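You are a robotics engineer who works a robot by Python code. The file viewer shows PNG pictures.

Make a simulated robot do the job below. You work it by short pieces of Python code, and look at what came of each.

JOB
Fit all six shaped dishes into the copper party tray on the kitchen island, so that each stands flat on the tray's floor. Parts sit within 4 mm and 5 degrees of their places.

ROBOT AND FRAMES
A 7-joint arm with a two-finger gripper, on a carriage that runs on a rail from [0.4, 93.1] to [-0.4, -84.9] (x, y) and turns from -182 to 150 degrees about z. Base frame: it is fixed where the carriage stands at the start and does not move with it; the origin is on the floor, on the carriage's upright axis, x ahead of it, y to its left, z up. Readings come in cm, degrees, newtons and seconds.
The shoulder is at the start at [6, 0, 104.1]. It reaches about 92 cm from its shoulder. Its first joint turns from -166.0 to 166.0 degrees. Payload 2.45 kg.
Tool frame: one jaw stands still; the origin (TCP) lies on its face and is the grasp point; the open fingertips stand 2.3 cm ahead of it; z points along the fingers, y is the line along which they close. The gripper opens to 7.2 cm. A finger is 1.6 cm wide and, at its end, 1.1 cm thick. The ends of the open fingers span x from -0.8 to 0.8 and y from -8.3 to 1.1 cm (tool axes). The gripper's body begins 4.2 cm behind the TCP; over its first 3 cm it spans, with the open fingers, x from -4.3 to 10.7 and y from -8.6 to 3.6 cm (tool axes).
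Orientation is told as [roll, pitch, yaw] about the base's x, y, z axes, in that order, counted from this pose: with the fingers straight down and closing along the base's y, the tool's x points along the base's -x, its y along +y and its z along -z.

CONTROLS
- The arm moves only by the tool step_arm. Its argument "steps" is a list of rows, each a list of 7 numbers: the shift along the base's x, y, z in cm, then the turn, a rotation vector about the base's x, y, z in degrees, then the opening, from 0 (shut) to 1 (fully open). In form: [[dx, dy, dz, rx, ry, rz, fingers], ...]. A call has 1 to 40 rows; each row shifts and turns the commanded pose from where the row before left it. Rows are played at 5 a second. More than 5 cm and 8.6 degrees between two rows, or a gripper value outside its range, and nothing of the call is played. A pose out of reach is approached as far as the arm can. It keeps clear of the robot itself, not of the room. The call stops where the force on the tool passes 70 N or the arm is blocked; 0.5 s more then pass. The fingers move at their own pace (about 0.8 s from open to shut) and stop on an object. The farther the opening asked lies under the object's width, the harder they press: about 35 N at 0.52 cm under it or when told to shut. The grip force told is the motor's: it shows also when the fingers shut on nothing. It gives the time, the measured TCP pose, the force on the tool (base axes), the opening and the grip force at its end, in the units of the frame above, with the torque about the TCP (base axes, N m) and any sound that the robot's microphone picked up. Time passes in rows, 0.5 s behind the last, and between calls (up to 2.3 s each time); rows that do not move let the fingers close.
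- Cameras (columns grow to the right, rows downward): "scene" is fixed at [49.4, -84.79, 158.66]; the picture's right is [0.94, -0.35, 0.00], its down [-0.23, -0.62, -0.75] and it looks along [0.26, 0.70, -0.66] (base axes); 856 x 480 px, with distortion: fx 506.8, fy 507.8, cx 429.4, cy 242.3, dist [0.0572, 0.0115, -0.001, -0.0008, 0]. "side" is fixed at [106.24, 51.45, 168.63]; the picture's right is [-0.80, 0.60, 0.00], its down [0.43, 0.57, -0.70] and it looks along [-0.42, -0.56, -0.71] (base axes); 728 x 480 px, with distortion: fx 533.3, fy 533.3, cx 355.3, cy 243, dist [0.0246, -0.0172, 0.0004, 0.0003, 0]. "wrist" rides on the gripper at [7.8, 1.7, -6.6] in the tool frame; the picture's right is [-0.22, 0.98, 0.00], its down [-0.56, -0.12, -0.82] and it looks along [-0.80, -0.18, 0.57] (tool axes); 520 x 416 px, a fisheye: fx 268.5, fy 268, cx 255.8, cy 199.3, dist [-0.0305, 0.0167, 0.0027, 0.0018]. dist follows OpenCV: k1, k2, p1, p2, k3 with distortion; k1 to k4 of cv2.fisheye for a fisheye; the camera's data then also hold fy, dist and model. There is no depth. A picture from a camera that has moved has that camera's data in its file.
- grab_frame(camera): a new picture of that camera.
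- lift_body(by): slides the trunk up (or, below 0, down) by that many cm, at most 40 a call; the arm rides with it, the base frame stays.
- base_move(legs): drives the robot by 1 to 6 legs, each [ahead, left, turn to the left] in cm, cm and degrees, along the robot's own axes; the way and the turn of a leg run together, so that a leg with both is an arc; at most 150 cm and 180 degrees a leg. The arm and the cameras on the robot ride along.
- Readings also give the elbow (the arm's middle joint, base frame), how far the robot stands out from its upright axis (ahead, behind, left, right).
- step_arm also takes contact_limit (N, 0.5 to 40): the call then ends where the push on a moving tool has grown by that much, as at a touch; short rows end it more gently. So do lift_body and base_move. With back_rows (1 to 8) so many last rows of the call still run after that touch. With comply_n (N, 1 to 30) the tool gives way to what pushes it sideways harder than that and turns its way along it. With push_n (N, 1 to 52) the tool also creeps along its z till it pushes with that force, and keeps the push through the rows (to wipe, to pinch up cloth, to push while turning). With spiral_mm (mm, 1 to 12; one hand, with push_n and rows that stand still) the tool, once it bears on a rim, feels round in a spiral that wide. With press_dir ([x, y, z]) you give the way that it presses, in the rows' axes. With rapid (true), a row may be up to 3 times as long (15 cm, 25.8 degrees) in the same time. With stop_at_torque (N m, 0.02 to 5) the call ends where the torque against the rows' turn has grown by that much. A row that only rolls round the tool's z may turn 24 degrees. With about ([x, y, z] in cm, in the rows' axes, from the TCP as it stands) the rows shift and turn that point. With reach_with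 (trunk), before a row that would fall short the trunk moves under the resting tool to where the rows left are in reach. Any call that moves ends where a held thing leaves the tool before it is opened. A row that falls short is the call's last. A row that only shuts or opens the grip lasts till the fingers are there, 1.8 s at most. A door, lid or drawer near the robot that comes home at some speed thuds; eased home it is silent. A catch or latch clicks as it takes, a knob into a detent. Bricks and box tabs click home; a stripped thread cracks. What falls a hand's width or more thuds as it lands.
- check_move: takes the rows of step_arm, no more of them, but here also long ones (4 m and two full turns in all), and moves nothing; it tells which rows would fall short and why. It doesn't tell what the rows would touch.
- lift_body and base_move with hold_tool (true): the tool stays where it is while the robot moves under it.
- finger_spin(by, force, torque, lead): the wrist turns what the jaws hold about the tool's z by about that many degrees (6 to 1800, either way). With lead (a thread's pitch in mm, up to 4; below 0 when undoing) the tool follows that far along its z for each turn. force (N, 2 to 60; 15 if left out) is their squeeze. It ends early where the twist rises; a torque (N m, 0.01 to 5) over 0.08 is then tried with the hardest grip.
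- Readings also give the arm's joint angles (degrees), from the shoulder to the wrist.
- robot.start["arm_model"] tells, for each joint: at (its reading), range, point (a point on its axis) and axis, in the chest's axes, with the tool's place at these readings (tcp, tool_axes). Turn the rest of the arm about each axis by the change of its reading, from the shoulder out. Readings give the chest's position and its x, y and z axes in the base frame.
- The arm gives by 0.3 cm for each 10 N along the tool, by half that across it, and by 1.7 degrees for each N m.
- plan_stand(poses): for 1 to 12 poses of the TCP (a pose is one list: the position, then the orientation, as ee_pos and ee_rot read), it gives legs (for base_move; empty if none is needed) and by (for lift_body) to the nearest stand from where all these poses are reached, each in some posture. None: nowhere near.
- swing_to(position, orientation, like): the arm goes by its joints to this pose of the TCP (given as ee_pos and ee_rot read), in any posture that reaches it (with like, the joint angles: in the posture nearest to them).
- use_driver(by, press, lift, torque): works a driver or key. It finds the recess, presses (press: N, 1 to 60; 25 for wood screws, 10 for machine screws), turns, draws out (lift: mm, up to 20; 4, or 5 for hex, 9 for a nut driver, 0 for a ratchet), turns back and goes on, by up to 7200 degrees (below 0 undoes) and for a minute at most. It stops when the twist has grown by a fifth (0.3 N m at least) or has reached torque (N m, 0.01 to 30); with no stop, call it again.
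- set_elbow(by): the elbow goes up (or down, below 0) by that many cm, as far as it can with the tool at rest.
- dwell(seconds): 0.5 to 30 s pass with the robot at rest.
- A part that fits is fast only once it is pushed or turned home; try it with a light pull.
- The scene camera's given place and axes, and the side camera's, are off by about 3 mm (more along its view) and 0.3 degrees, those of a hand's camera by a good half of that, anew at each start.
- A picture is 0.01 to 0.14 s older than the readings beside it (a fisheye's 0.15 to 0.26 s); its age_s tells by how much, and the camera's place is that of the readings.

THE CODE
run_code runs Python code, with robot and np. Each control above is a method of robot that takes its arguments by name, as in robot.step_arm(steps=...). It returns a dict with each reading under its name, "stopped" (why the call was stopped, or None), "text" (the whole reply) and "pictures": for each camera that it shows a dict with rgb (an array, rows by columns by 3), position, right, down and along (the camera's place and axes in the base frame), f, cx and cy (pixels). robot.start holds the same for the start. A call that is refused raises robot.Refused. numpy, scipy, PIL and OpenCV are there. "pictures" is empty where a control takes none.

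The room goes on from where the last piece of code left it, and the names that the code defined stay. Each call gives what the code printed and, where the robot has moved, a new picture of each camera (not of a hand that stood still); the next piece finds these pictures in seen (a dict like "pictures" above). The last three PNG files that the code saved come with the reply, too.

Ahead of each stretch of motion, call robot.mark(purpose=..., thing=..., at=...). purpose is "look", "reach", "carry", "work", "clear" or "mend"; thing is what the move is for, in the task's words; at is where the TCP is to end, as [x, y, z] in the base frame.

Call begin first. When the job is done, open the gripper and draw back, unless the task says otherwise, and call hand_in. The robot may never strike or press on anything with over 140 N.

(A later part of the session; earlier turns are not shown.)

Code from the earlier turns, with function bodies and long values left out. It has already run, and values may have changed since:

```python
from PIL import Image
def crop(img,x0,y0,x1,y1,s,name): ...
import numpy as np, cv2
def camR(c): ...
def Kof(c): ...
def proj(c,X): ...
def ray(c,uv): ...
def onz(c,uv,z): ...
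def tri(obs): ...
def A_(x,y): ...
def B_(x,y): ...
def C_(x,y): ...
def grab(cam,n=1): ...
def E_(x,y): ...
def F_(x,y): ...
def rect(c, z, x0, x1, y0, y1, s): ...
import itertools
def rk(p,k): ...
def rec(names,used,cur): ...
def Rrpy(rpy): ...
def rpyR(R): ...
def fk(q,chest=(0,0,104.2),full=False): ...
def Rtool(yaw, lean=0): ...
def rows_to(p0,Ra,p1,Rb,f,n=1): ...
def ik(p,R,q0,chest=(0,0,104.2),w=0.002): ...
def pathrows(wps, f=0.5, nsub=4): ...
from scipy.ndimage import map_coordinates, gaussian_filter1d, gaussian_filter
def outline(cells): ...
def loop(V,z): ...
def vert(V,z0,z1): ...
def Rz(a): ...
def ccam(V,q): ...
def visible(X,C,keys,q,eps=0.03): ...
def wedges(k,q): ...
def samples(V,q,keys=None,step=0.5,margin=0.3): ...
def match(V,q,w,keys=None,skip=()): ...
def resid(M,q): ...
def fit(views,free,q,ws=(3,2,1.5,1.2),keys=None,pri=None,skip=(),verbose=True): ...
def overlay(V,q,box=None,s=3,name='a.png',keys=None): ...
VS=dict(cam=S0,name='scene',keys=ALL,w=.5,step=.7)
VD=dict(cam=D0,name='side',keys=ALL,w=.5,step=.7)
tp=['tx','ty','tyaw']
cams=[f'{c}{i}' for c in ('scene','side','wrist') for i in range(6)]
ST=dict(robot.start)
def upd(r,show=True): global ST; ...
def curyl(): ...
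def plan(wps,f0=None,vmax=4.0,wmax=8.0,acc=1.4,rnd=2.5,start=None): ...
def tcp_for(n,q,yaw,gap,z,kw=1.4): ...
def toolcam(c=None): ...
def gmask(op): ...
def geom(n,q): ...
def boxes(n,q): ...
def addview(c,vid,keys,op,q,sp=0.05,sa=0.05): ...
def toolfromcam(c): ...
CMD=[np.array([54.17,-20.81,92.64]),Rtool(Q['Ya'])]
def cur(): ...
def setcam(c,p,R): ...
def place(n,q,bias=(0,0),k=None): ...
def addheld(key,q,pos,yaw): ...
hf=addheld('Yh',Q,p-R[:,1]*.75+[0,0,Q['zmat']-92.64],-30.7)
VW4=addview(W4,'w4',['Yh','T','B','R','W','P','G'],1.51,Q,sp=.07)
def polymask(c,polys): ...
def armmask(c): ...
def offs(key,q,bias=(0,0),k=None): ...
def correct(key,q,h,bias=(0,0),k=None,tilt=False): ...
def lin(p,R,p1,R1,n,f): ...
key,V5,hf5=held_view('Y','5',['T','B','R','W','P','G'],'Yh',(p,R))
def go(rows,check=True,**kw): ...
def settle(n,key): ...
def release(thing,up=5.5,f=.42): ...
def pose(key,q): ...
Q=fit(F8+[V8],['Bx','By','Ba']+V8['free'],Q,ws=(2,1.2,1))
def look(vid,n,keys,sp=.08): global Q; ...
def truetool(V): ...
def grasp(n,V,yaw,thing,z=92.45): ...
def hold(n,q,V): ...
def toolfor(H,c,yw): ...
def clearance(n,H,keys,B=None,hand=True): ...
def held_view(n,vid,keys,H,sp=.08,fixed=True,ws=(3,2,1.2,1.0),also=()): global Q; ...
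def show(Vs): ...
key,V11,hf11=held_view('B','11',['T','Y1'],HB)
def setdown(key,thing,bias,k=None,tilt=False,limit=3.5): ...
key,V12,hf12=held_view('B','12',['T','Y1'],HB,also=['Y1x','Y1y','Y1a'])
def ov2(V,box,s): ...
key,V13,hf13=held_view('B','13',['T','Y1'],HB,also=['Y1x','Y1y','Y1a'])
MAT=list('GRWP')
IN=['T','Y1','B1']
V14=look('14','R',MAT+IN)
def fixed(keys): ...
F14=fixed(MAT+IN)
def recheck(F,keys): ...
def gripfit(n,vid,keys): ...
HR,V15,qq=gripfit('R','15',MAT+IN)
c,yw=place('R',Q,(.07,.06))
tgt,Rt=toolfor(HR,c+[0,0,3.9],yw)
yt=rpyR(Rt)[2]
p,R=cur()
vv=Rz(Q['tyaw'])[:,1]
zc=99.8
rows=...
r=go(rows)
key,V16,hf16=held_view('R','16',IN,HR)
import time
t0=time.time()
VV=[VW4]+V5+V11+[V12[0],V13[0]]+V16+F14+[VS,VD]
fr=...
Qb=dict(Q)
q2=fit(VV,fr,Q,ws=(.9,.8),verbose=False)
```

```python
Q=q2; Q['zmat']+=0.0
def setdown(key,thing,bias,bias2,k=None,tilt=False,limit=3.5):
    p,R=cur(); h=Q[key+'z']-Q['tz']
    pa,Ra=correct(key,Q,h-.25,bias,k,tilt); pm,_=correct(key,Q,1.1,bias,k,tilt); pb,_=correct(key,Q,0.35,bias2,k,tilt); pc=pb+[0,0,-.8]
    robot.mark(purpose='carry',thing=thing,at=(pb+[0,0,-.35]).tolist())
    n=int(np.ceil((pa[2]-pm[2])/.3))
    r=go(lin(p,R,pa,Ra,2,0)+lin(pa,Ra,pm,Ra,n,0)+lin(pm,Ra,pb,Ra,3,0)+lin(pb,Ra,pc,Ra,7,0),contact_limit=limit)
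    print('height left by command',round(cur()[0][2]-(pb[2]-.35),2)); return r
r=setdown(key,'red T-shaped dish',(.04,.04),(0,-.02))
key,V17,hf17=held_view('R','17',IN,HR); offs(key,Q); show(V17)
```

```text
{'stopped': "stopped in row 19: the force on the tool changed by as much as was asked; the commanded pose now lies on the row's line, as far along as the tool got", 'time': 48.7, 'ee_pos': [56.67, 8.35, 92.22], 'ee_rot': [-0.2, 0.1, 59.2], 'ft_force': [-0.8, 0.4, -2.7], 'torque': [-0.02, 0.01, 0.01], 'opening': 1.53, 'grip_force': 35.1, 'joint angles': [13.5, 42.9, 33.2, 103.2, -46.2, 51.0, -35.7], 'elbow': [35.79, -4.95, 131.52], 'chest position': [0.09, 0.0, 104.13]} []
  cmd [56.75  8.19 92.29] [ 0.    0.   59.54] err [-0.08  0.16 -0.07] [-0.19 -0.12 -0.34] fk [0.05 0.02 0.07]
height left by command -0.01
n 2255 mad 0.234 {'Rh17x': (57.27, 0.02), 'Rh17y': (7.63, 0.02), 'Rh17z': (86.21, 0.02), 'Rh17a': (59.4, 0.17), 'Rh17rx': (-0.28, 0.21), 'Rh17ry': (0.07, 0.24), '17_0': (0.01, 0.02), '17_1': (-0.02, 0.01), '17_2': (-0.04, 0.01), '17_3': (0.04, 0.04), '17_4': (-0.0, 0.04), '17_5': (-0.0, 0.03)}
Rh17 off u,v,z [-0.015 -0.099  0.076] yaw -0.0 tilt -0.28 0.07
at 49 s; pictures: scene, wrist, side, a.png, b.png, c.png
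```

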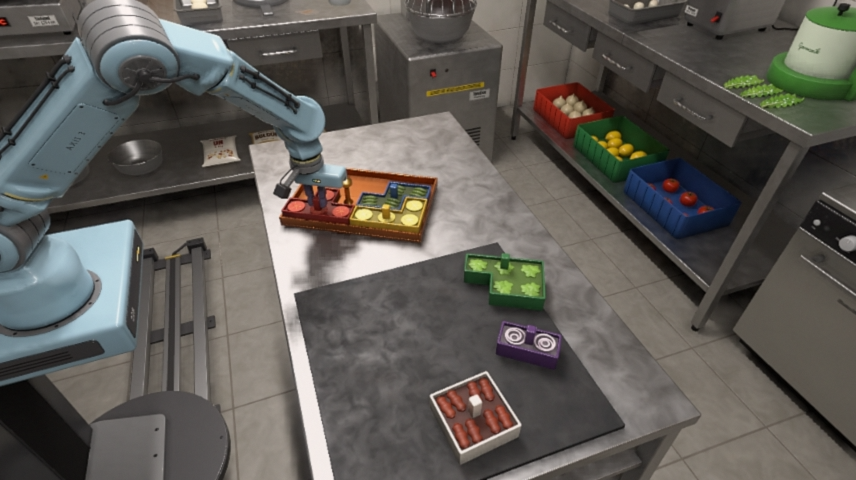

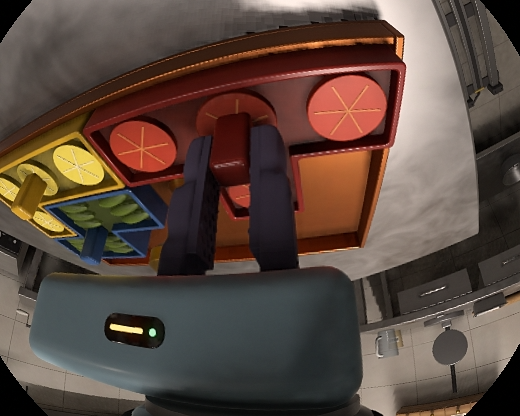

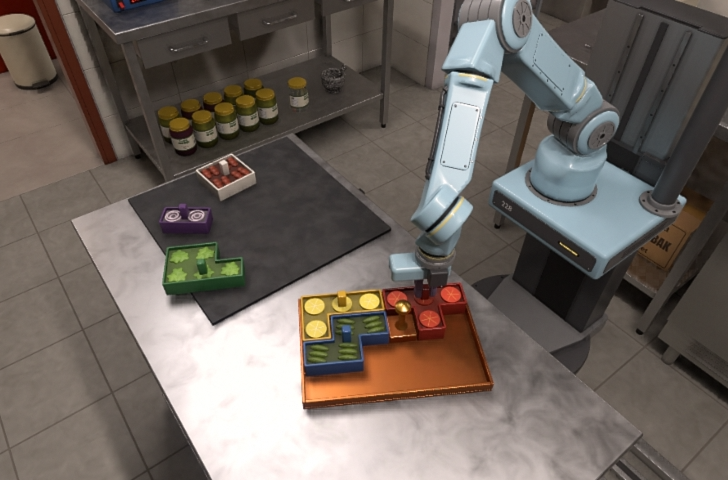

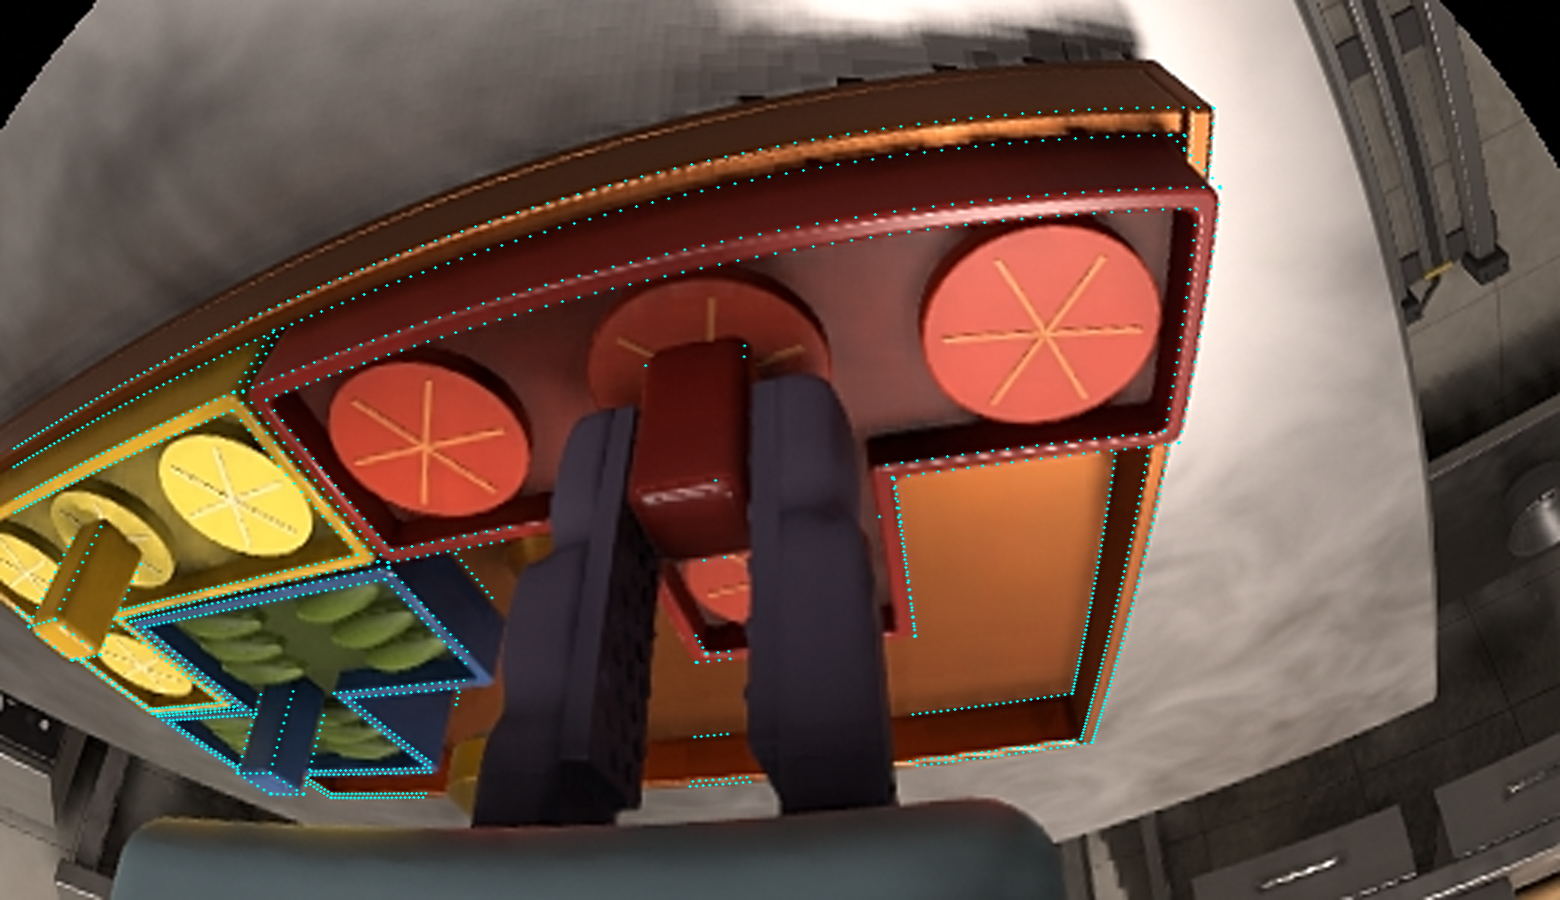

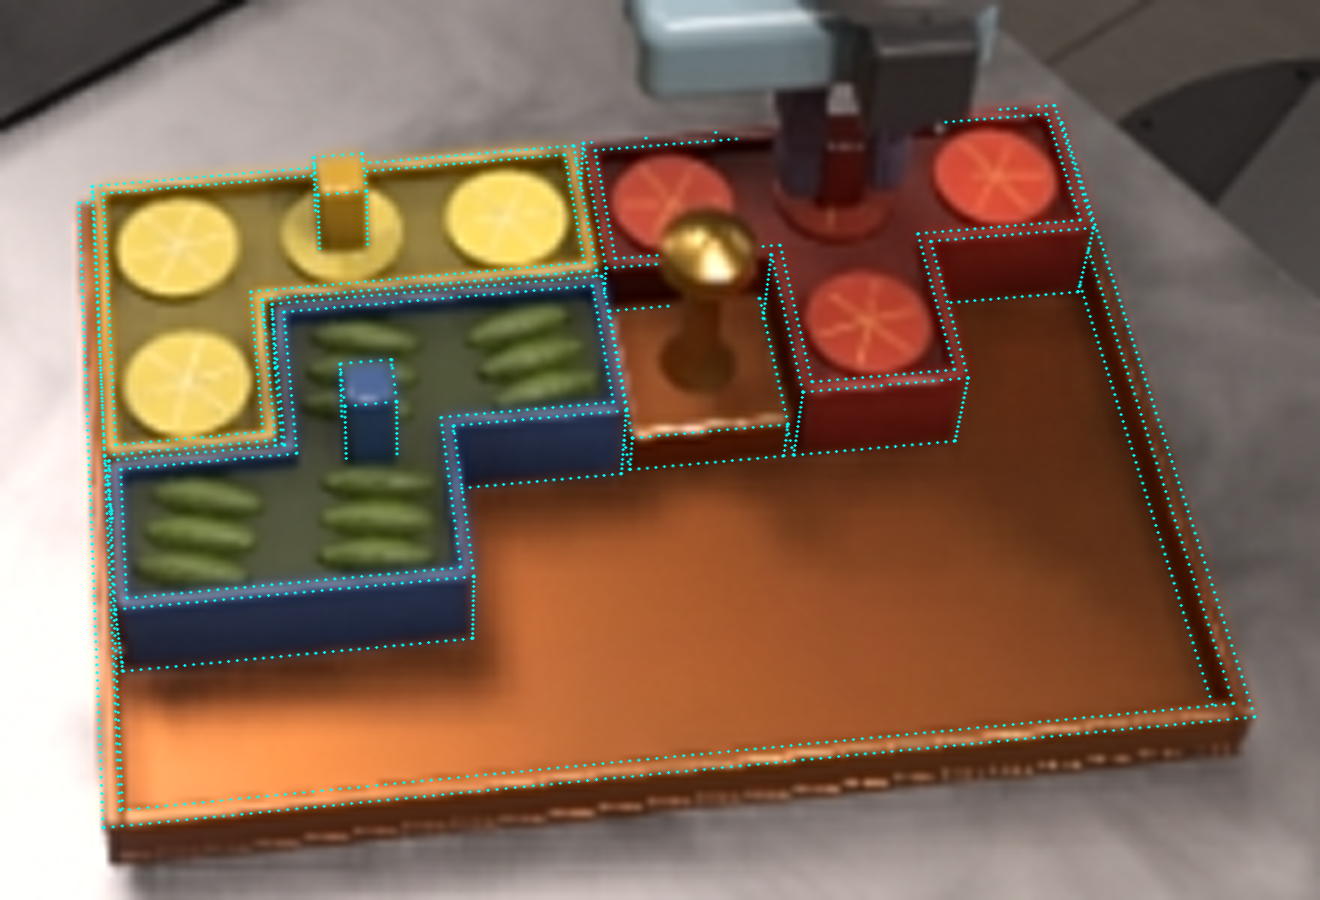

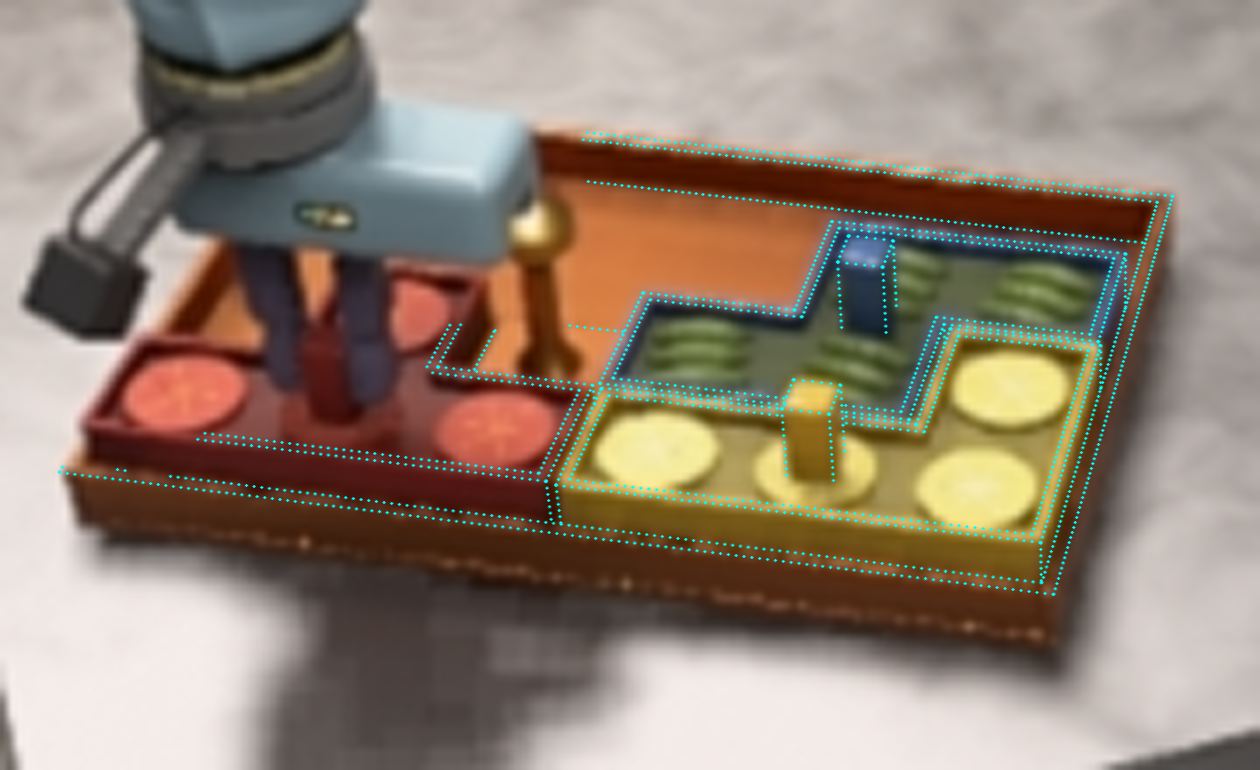

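```python
settle('R',key)
rows,st=release('red T-shaped dish',up=7)
r=go(rows+[[0,0,1.2,0,0,0,.42],[0,0,2.4,0,0,0,.42],[0,0,2.4,0,0,0,.42],[0,0,1.0,0,0,0,.42]])
IN=['T','Y1','B1','R1']; MAT=list('GWP')
def leangrasp(n,q,yaw,lean,gap=0.0):
    R=Rtool(yaw,lean); s=1.45
    low=2.3*np.cos(np.radians(lean))+.8*np.sin(np.radians(lean)); z0=q['zmat']+3.78+low
    z=R[:,2]; return np.array([q[n+'x'],q[n+'y'],z0])-np.array([z[0],z[1],0])*s+R[:,1]*(.75+gap),R
for b in (-13,-15):
    sh=np.array([0,-b,0.]); p,R=cur(); w=[(p,plan.yaw,0)]
    for n,yw,ln,dy in (('G',Q['Ga']+180,40,None),('P',Q['Pa']+180,40,None),('W',Q['Wa']+90,25,None)):
        g,Rg=leangrasp(n,Q,yw,ln); Rd,td=pose(n,Q); H=(Rg.T@Rd,(td-g)@Rg)
        c,yy=place(n,Q,k={'G':1,'P':0,'W':1}[n]); t,Rt=toolfor(H,c,yy); y2=yw+yy-Q[n+'a']
        print(n,g.round(1),round(yw),t.round(1),round(y2))
        w+=[(g+sh+[0,0,6],yw,ln),(g+sh,yw,ln),(g+sh+[0,0,9.5],yw,ln),(t+sh+[0,0,9.5],y2,ln),(t+sh,y2,ln)]
        rows=pathrows(w,nsub=2); 
        try: print(b,n,len(rows),robot.check_move(steps=rows)['text'])
        except Exception as e: print(e)
        w+=[(t+sh+[0,0,8],y2,ln)]
F=fixed(MAT+IN); q2=recheck(F,MAT+IN)
```

```text
{'stopped': None, 'time': 50.6, 'ee_pos': [56.44, 8.44, 99.57], 'ee_rot': [-0.2, 0.1, 59.2], 'ft_force': [0.1, -0.2, 0.2], 'torque': [0.01, 0.01, 0.01], 'opening': 3.04, 'grip_force': 0.1, 'joint angles': [15.4, 36.4, 36.4, 100.6, -43.1, 60.7, -43.0], 'elbow': [32.17, -4.75, 134.96], 'chest position': [0.07, 0.0, 104.13]} []
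  cmd [56.49  8.34 99.39] [ 0.    0.   59.54] err [-0.05  0.1   0.18] [-0.19 -0.12 -0.34] fk [0.02 0.12 0.1 ]
G [ 86.9 -23.5  92.2] 152 [58.3 18.1 92.2] 239
-13 G 9 every row is in reach
P [ 82.9 -40.8  92.2] 142 [79.7 11.7 92.2] 149
-13 P 17 every row is in reach
W [ 69.1 -49.1  92.4] 95 [69.7 14.6 92.3] 149
row 24 goes too far
G [ 86.9 -23.5  92.2] 152 [58.3 18.1 92.2] 239
-15 G 9 every row is in reach
P [ 82.9 -40.8  92.2] 142 [79.7 11.7 92.2] 149
-15 P 17 every row is in reach
W [ 69.1 -49.1  92.4] 95 [69.7 14.6 92.3] 149
row 24 goes too far
changes {'Gx': 0.01, 'Gy': -0.04, 'Ga': -0.12, 'Wx': 0.01, 'Wy': 0.06, 'Wa': -0.05, 'Px': -0.03, 'Py': -0.04, 'Pa': 0.01, 'Y1x': -0.03, 'Y1y': -0.01, 'Y1a': 0.08, 'B1x': -0.03, 'B1y': -0.01, 'B1a': -0.19, 'R1x': 0.04, 'R1y': 0.02, 'R1a': 0.09, 'tx': 0.0, 'ty': -0.0, 'tyaw': -0.14}
at 51 s; pictures: scene, wrist, side
```

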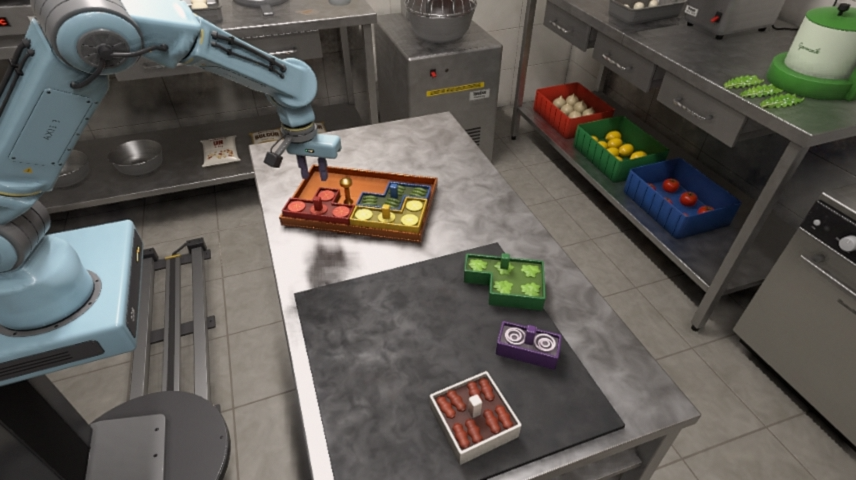

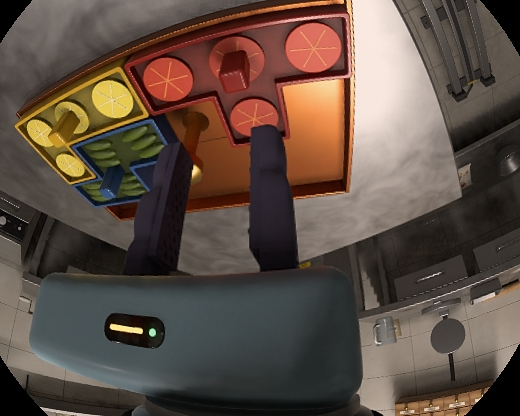

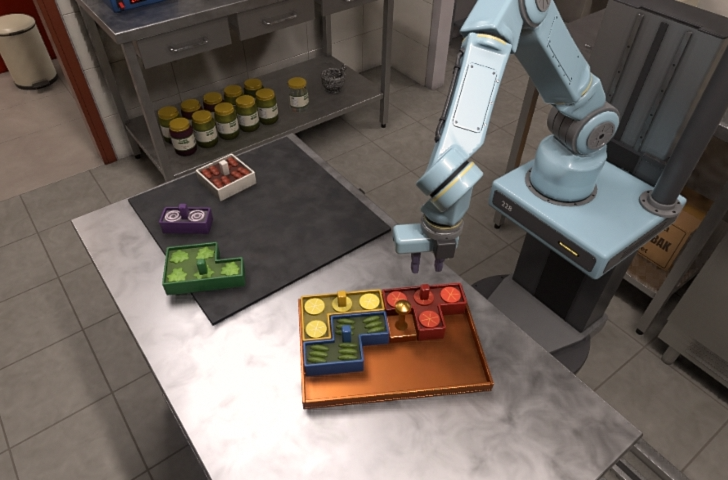

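```python
c=grab('wrist',3); setcam(c,*cur()); V18=addview(c,'18',IN,ST['opening'],Q,sp=.1)
Q=fit([V18],V18['free'],Q,ws=(3,2,1.2),verbose=False)
Q=fit([V18]+F,V18['free']+[k+a for k in IN[1:] for a in 'xya'],Q,ws=(1.2,1),keys=IN)
for k in IN[1:]: offs(k,Q)
LG=40; yg=Q['Ga']+180; g,Rg=leangrasp('G',Q,yg,LG,.4); pre=g-Rg[:,2]*3.5+[0,0,.8]
robot.mark(purpose='reach',thing='green P-shaped dish',at=pre.tolist())
p,R=cur(); ch0=np.array(ST['chest position'])
r=upd(robot.base_move(legs=[[-0.06,-13.5,0]])); print(r['text'])
def chestfk():
    A=np.array(ST['chest axes']).T; p,R=fk(ST['joint angles'],(0,0,0)); return A@p+ST['chest position'],A@R
c=grab('wrist',1); print('fk',chestfk()[0],rpyR(chestfk()[1]),'cam',toolfromcam(c)[0],rpyR(toolfromcam(c)[1]),'shifted',p+ST['chest position']-ch0)
```

```text
n 2617 mad 0.233 {'18_0': (0.11, 0.02), '18_1': (0.07, 0.02), '18_2': (0.04, 0.02), '18_3': (0.05, 0.04), '18_4': (0.0, 0.04), '18_5': (0.02, 0.04), 'Y1x': (70.75, 0.02), 'Y1y': (-0.32, 0.02), 'Y1a': (-30.51, 0.12), 'B1x': (74.64, 0.02), 'B1y': (6.47, 0.02), 'B1a': (59.23, 0.18), 'R1x': (57.33, 0.02), 'R1y': (7.69, 0.02), 'R1a': (59.3, 0.12)}
Y1 off u,v,z [ 0.099 -0.083  0.   ] yaw 0.09 tilt 0 0
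B1 off u,v,z [-0.007 -0.032  0.   ] yaw -0.17 tilt 0 0
R1 off u,v,z [ 0.011 -0.02   0.   ] yaw -0.1 tilt 0 0
{'stopped': None, 'time': 52.2, 'ee_pos': [56.46, -5.6, 99.37], 'ee_rot': [-0.1, 0.1, 59.1], 'ft_force': [0.4, 0.8, 0.4], 'torque': [-0.02, 0.02, 0.02], 'opening': 3.04, 'grip_force': 0.1, 'joint angles': [15.4, 36.4, 36.4, 100.6, -43.1, 60.7, -43.0], 'elbow': [32.21, -18.82, 134.86], 'chest position': [-0.04, -13.88, 104.07]} []
time: 52.2
ee_pos: [56.46, -5.6, 99.37]
ee_rot: [-0.1, 0.1, 59.1]
ft_force: [0.4, 0.8, 0.4]
torque: [-0.02, 0.02, 0.02]
opening: 3.04
grip_force: 0.1
joint angles: [15.4, 36.4, 36.4, 100.6, -43.1, 60.7, -43.0]
elbow: [32.21, -18.82, 134.86]
trunk travel left (down, up): [-52.4, 6.6]
robot x, y, heading: [0.22, -13.66, -0.3]
stands out: [64.3, 22.8, 128.1, 91.9]
chest position: [-0.04, -13.88, 104.07]
chest axes: [[1.0, -0.0027, -0.0003], [0.0027, 1.0, -0.0001], [0.0003, 0.0001, 1.0]]
fk [56.42432705 -5.56989474 99.40669611] [-0.10365624  0.09932213 59.10289376] cam [56.38341694 -5.5485931  99.43467475] [-6.37149214e-03  1.87678053e-01  5.91044769e+01] shifted [56.38151528 -5.53580437 99.32849647]
at 52 s; pictures: scene, wrist, side
```

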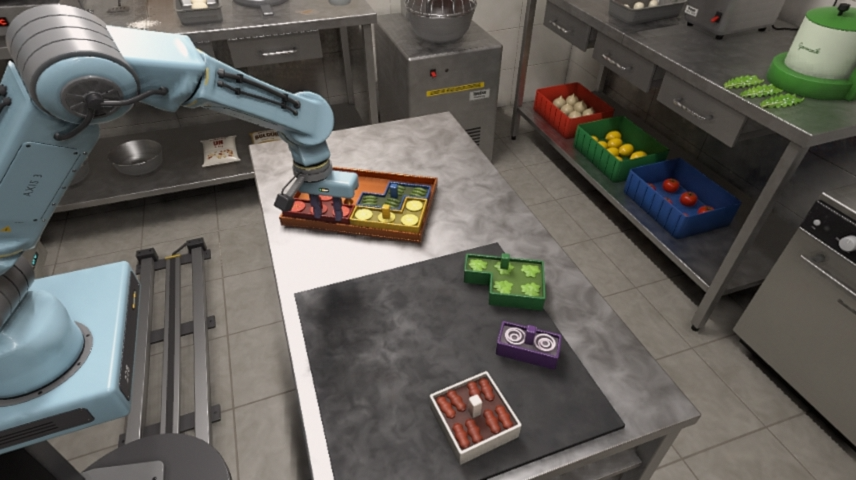

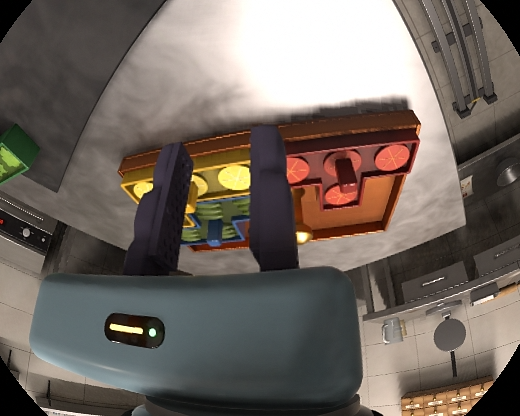

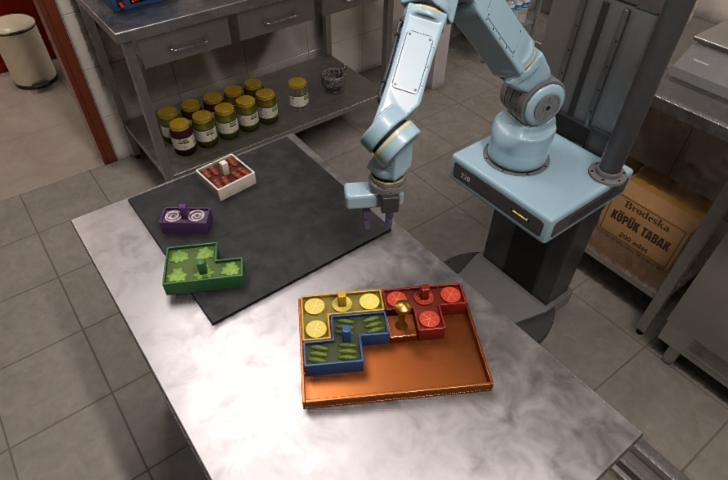

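```python
CMD[0]=np.array([56.41,-5.56,99.39]); CMD[1]=Rrpy([-.05,.1,59.2]); plan.yaw=59.2
p,R=cur()
rows=plan([(pre+[-5,2.5,3],yg,LG-4,.42),(pre,yg,LG,.42)],f0=.42,rnd=4)
clearance(None,None,IN+MAT)
robot.mark(purpose='reach',thing='green P-shaped dish',at=pre.tolist())
r=go(rows)
V19=look('19','G',MAT+IN,sp=.12); overlay(V19,Q,(0,0,520,300),3,'a.png')
```

```text
clearance 17 rows {'hand-T': (10.5, 9.0), 'hand-Y1': (9.7, 8.8), 'hand-B1': (13.7, 9.2), 'hand-R1': (11.5, 0.0), 'hand-G': (2.5, 17.0), 'hand-W': (22.2, 17.0), 'hand-P': (12.6, 17.0)}
{'stopped': None, 'time': 56.1, 'ee_pos': [84.77, -22.99, 95.67], 'ee_rot': [-0.1, 39.7, 152.3], 'ft_force': [-0.3, 1.0, -0.1], 'torque': [-0.01, -0.04, 0.02], 'opening': 3.04, 'grip_force': 0.1, 'joint angles': [14.7, 64.8, 30.7, 53.1, -79.3, 48.7, -131.8], 'elbow': [43.35, -21.77, 118.38], 'chest position': [-0.12, -14.0, 104.09]} []
  cmd [ 84.7  -22.83  95.72] [  0.    40.   152.23] err [ 0.07 -0.16 -0.05] [0.21 0.23 0.13] fk [-0.03  0.02 -0.11]
n 235 mad 0.407 {'19_0': (-0.08, 0.04), '19_1': (-0.02, 0.03), '19_2': (0.06, 0.03), '19_3': (0.01, 0.05), '19_4': (0.01, 0.05), '19_5': (0.01, 0.05), 'Gx': (88.11, 0.03), 'Gy': (-23.26, 0.04), 'Ga': (-28.03, 0.15)}
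dish change [ 0.05  0.04 -0.26]
knob top in tool [ 0.17 -1.12  4.77] true tool - cmd [ 0.05  0.07 -0.05]
at 56 s; pictures: scene, wrist, side, a.png
```

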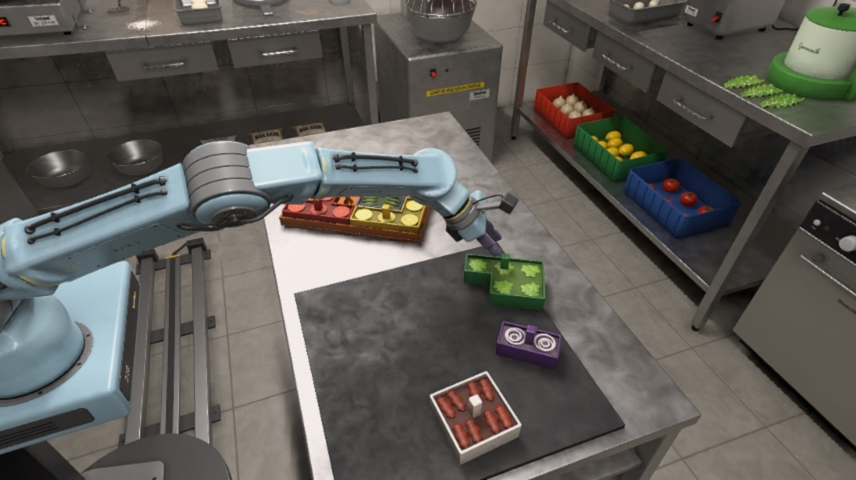

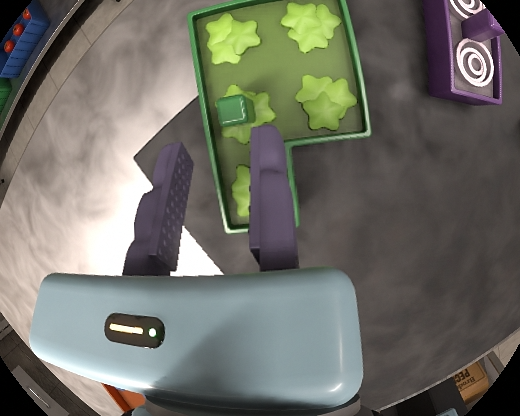

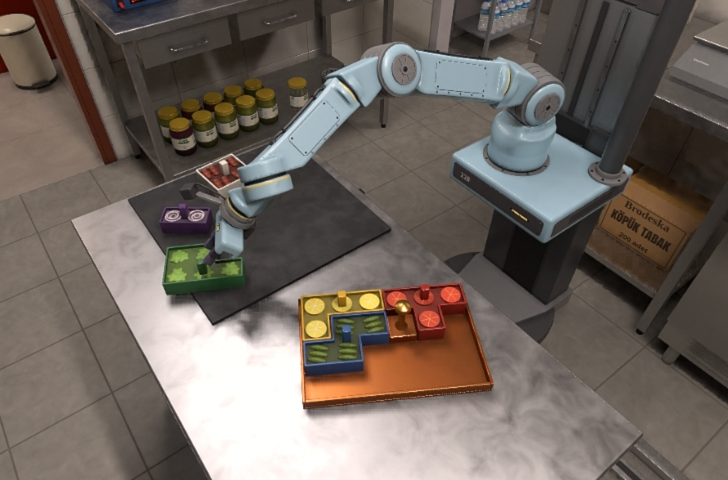

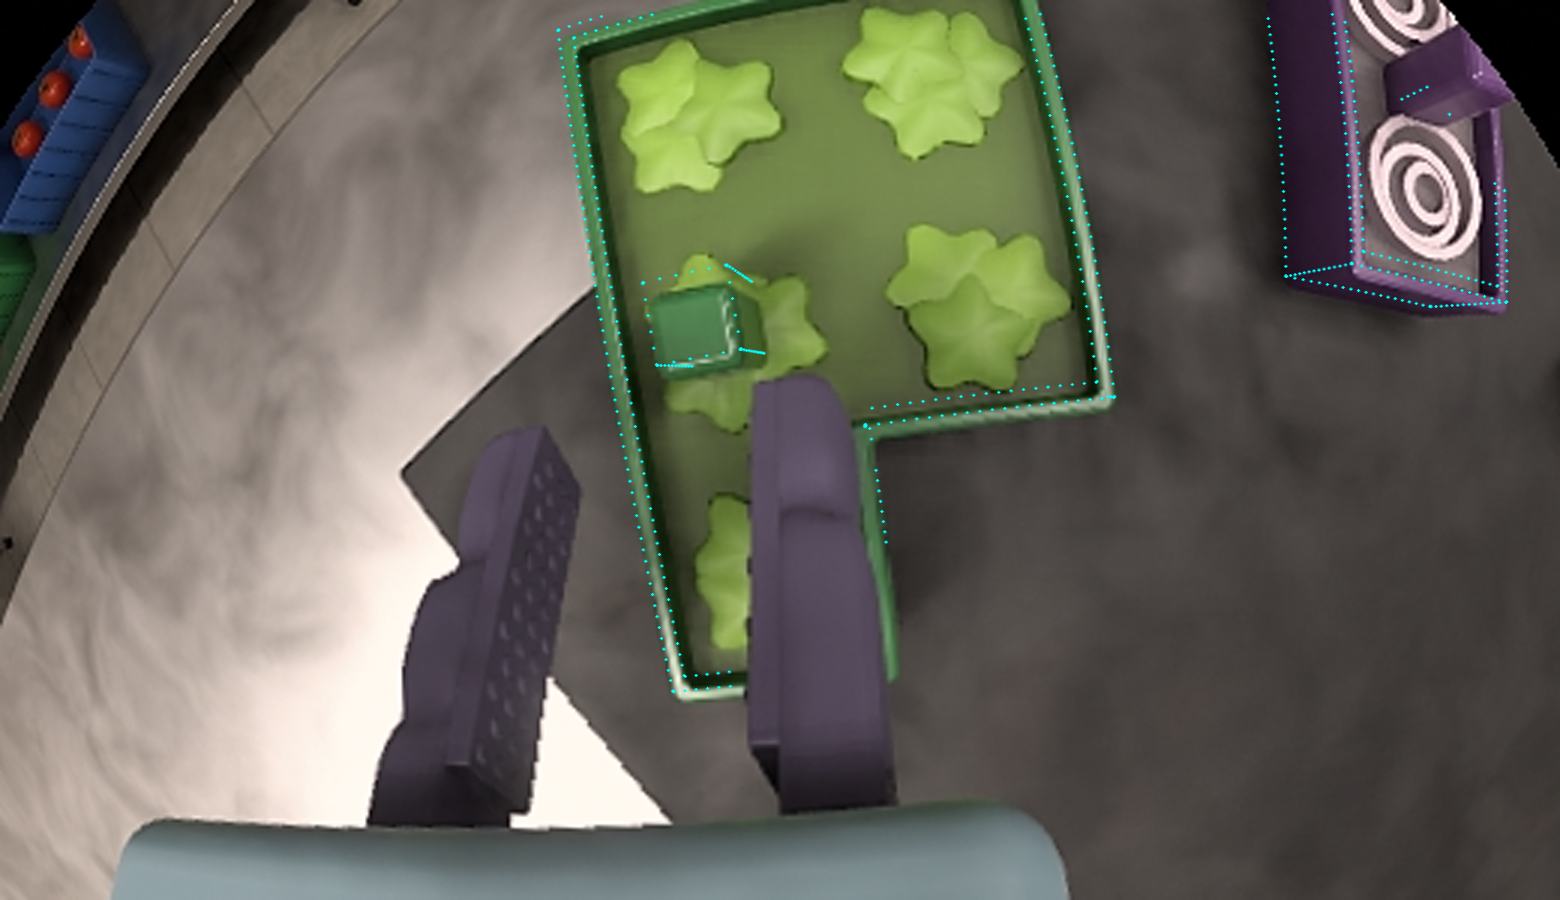

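```python
def escore(V,q,keys=None):
    if 'gx' not in V:
        im=V['cam']['flt']; V['gx']=gaussian_filter(im,(.7,.7,0),order=(0,1,0)); V['gy']=gaussian_filter(im,(.7,.7,0),order=(1,0,0))
    SS=samples(V,q,keys,step=.4); return SS
def coarse(V,q,params,keys=None,rng=.45,st=.05):
    SS=escore(V,q,keys); M=[dict(V=V,k=S['k'],ei=S['ei'],s=S['s']) for S in SS if len(S['s'])]; N=np.concatenate([S['N'] for S in SS])
    def uv(q):
        c=ccam(V,q); o=[]
        for m in M:
            E=wedges(m['k'],q)[0]; o.append(proj(c,E[m['ei'],0]+(E[m['ei'],1]-E[m['ei'],0])*m['s'][:,None]))
        return np.concatenate(o)
    u0=uv(q); J=np.stack([(uv({**q,k:q[k]+.1})-u0)/.1 for k in params],-1)
    gs=np.arange(-rng,rng+1e-6,st); best=[]
    for d in itertools.product(gs,repeat=len(params)):
        u=u0+J@np.array(d); ix=np.clip(u.round().astype(int),0,[519,415])
        g=np.linalg.norm(V['gx'][ix[:,1],ix[:,0]]*N[:,:1]+V['gy'][ix[:,1],ix[:,0]]*N[:,1:],axis=1); best.append((np.sqrt(g).mean(),d))
    best.sort(reverse=True); print('coarse',[(round(s,2),np.round(d,2).tolist()) for s,d in best[:2]])
    return {**q,**{k:q[k]+d for k,d in zip(params,best[0][1])}}
Q.update(Gx=Qb['Gx'],Gy=Qb['Gy'],Ga=Qb['Ga'])
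for k in V19['free']: Q[k]=0.
Q=coarse(V19,Q,V19['free'][:3])
Q=fit([V19],V19['free']+['Gx','Gy','Ga','Px','Py','Pa'],Q,ws=(1.5,1.2,1),pri={k:(Q[k],.1) for k in ('Gx','Gy','Px','Py')})
p,R=truetool(V19); print('knob top in tool',((np.array([Q['Gx'],Q['Gy'],Q['zmat']+Q['K']])-p)@R).round(2),'true-cmd',(p-cur()[0]).round(2))
overlay(V19,Q,(0,0,520,300),3,'a.png')
```

```text
coarse [(np.float64(5.58), [-0.1, -0.35, -0.0]), (np.float64(5.56), [-0.1, -0.3, -0.0])]
n 278 mad 0.302 {'19_0': (-0.06, 0.06), '19_1': (-0.21, 0.06), '19_2': (-0.02, 0.03), '19_3': (-0.0, 0.05), '19_4': (-0.0, 0.05), '19_5': (0.01, 0.05), 'Gx': (88.01, 0.06), 'Gy': (-23.25, 0.06), 'Ga': (-28.34, 0.14), 'Px': (84.02, 0.06), 'Py': (-40.73, 0.06), 'Pa': (-37.1, 0.45)}
knob top in tool [-0.06 -1.14  4.6 ] true-cmd [ 0.21 -0.07 -0.03]
at 56 s; pictures: a.png
```

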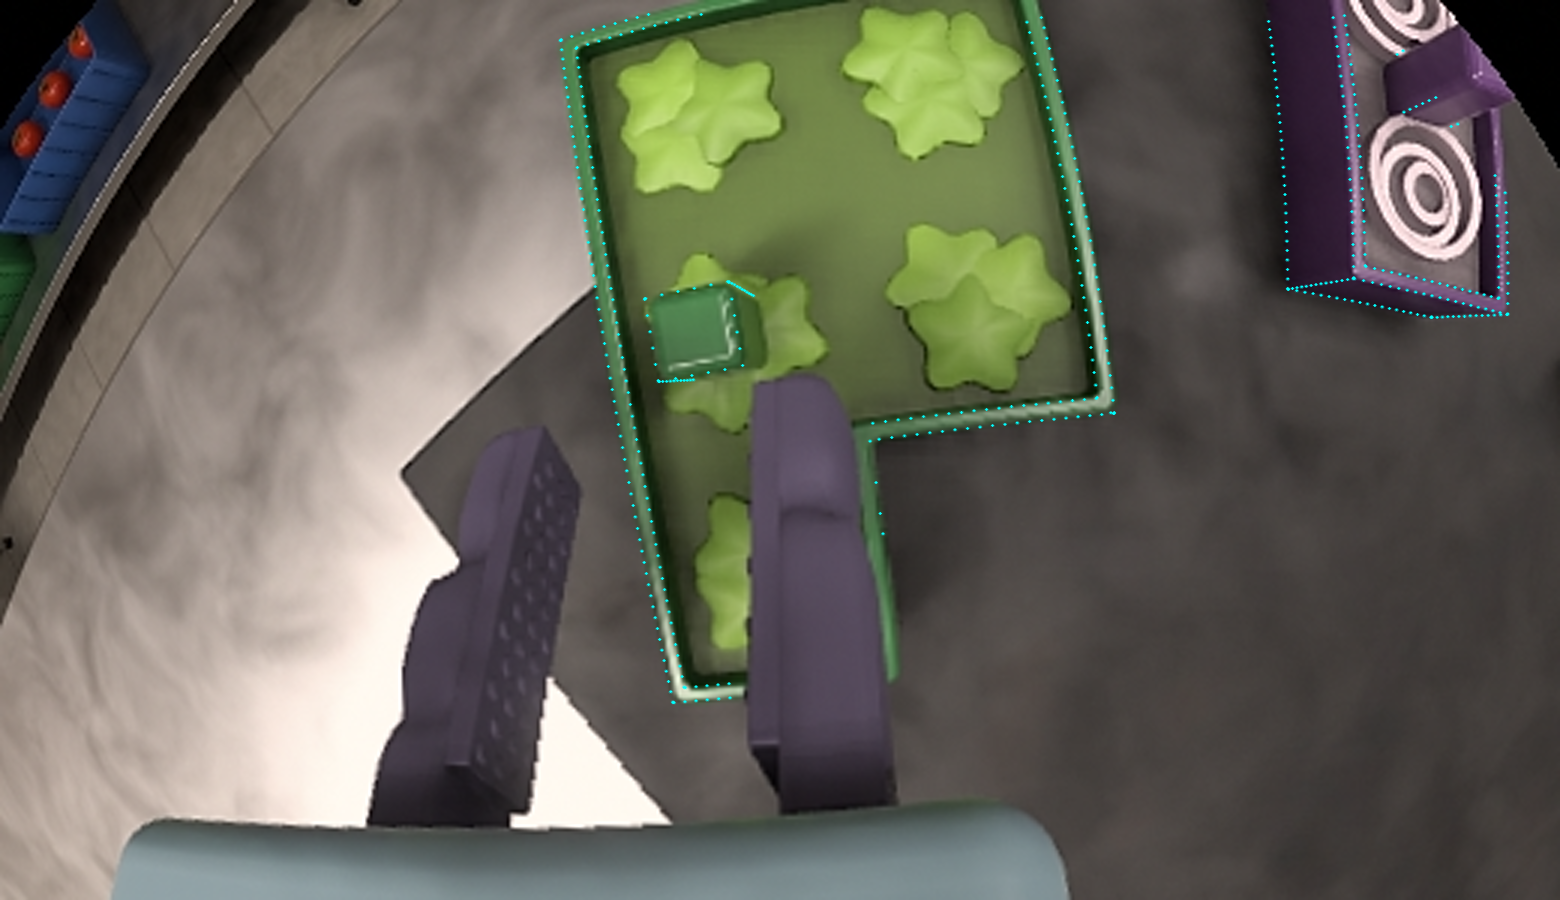

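```python
def lgrasp(n,V,yaw,lean,thing,k):
    e=truetool(V)[0]-cur()[0]; g,R=leangrasp(n,Q,yaw,lean,.0); g=g-[e[0]*.8,e[1]*.8,e[2]*.5]
    Rd,td=pose(n,Q); H=(R.T@Rd,(td-g)@R); c,yy=place(n,Q,k=k); t,Rt=toolfor(H,c,yy); y2=yaw+yy-Q[n+'a']
    p0_,R0_=cur()
    chk=robot.check_move(steps=pathrows([(p0_,plan.yaw,lean),(g,yaw,lean),(g+[0,0,9.8],yaw,lean),(t+[0,0,9.8],y2,lean),(t,y2,lean)]))['text']; print(chk); assert 'every' in chk
    robot.mark(purpose='reach',thing=thing,at=g.tolist())
    a=g+R[:,1]*.27; m1=a+(p0_-a)*.8-R[:,1]*((p0_-a)@R[:,1])*.8; m2=a+(m1-a)*.2
    rows=lin(p0_,R0_,m1,R,1,.42)+lin(m1,R,m2,R,2,.42)+lin(m2,R,a,R,1,.42)+lin(a,R,g,R,1,.32)+[[0,0,0,0,0,0,0.],[0,0,0,0,0,0,0.]]
    return go(rows)
r=lgrasp('G',V19,Q['Ga']+180,LG,'green P-shaped dish',1)
def gripfit(n,vid,keys):
    c=grab('wrist',3); setcam(c,*cur()); V=addview(c,vid,keys,ST['opening'],Q,sp=.12)
    qq=coarse(V,Q,V['free'][:3])
    qq=fit([V],V['free']+[n+a for a in 'xya'],qq,ws=(1.5,1.2,1),pri={n+a:(Q[n+a],.1) for a in 'xy'}); H=hold(n,qq,V); print('dish in tool',H[1].round(2)); return H,V,qq
HG,V20,qq=gripfit('G','20',MAT+IN); overlay(V20,qq,(0,0,520,300),3,'a.png')
c=grab('scene',3); d=grab('side',3)
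Image.fromarray(np.hstack([cv2.resize(c['rgb'][190:320,440:570],None,fx=6,fy=6,interpolation=cv2.INTER_CUBIC),cv2.resize(d['rgb'][180:310,150:280],None,fx=6,fy=6,interpolation=cv2.INTER_CUBIC)])).save('b.png')
```

```text
every row is in reach
{'stopped': None, 'time': 58.1, 'ee_pos': [86.72, -23.52, 92.4], 'ee_rot': [-0.3, 39.9, 151.2], 'ft_force': [0.3, -0.3, -1.2], 'torque': [0.14, 0.1, -0.01], 'opening': 1.57, 'grip_force': 35.0, 'joint angles': [12.8, 71.1, 30.1, 44.1, -78.4, 49.3, -134.8], 'elbow': [44.98, -20.91, 113.87], 'chest position': [-0.11, -14.0, 104.09]} []
  cmd [ 86.67 -23.41  92.25] [  0.    40.   151.66] err [ 0.05 -0.11  0.15] [ 0.25 -0.02 -0.26] fk [-0.07  0.04  0.1 ]
coarse [(np.float64(5.23), [-0.05, -0.1, -0.1]), (np.float64(5.17), [-0.05, -0.1, -0.15])]
n 197 mad 0.358 {'20_0': (-0.06, 0.04), '20_1': (-0.09, 0.03), '20_2': (-0.11, 0.02), '20_3': (-0.0, 0.05), '20_4': (-0.0, 0.05), '20_5': (0.0, 0.05), 'Gx': (87.98, 0.03), 'Gy': (-23.25, 0.03), 'Ga': (-27.92, 0.12)}
dish in tool [-3.23 -0.73  5.34]
at 58 s; pictures: scene, wrist, side, a.png, b.png
```

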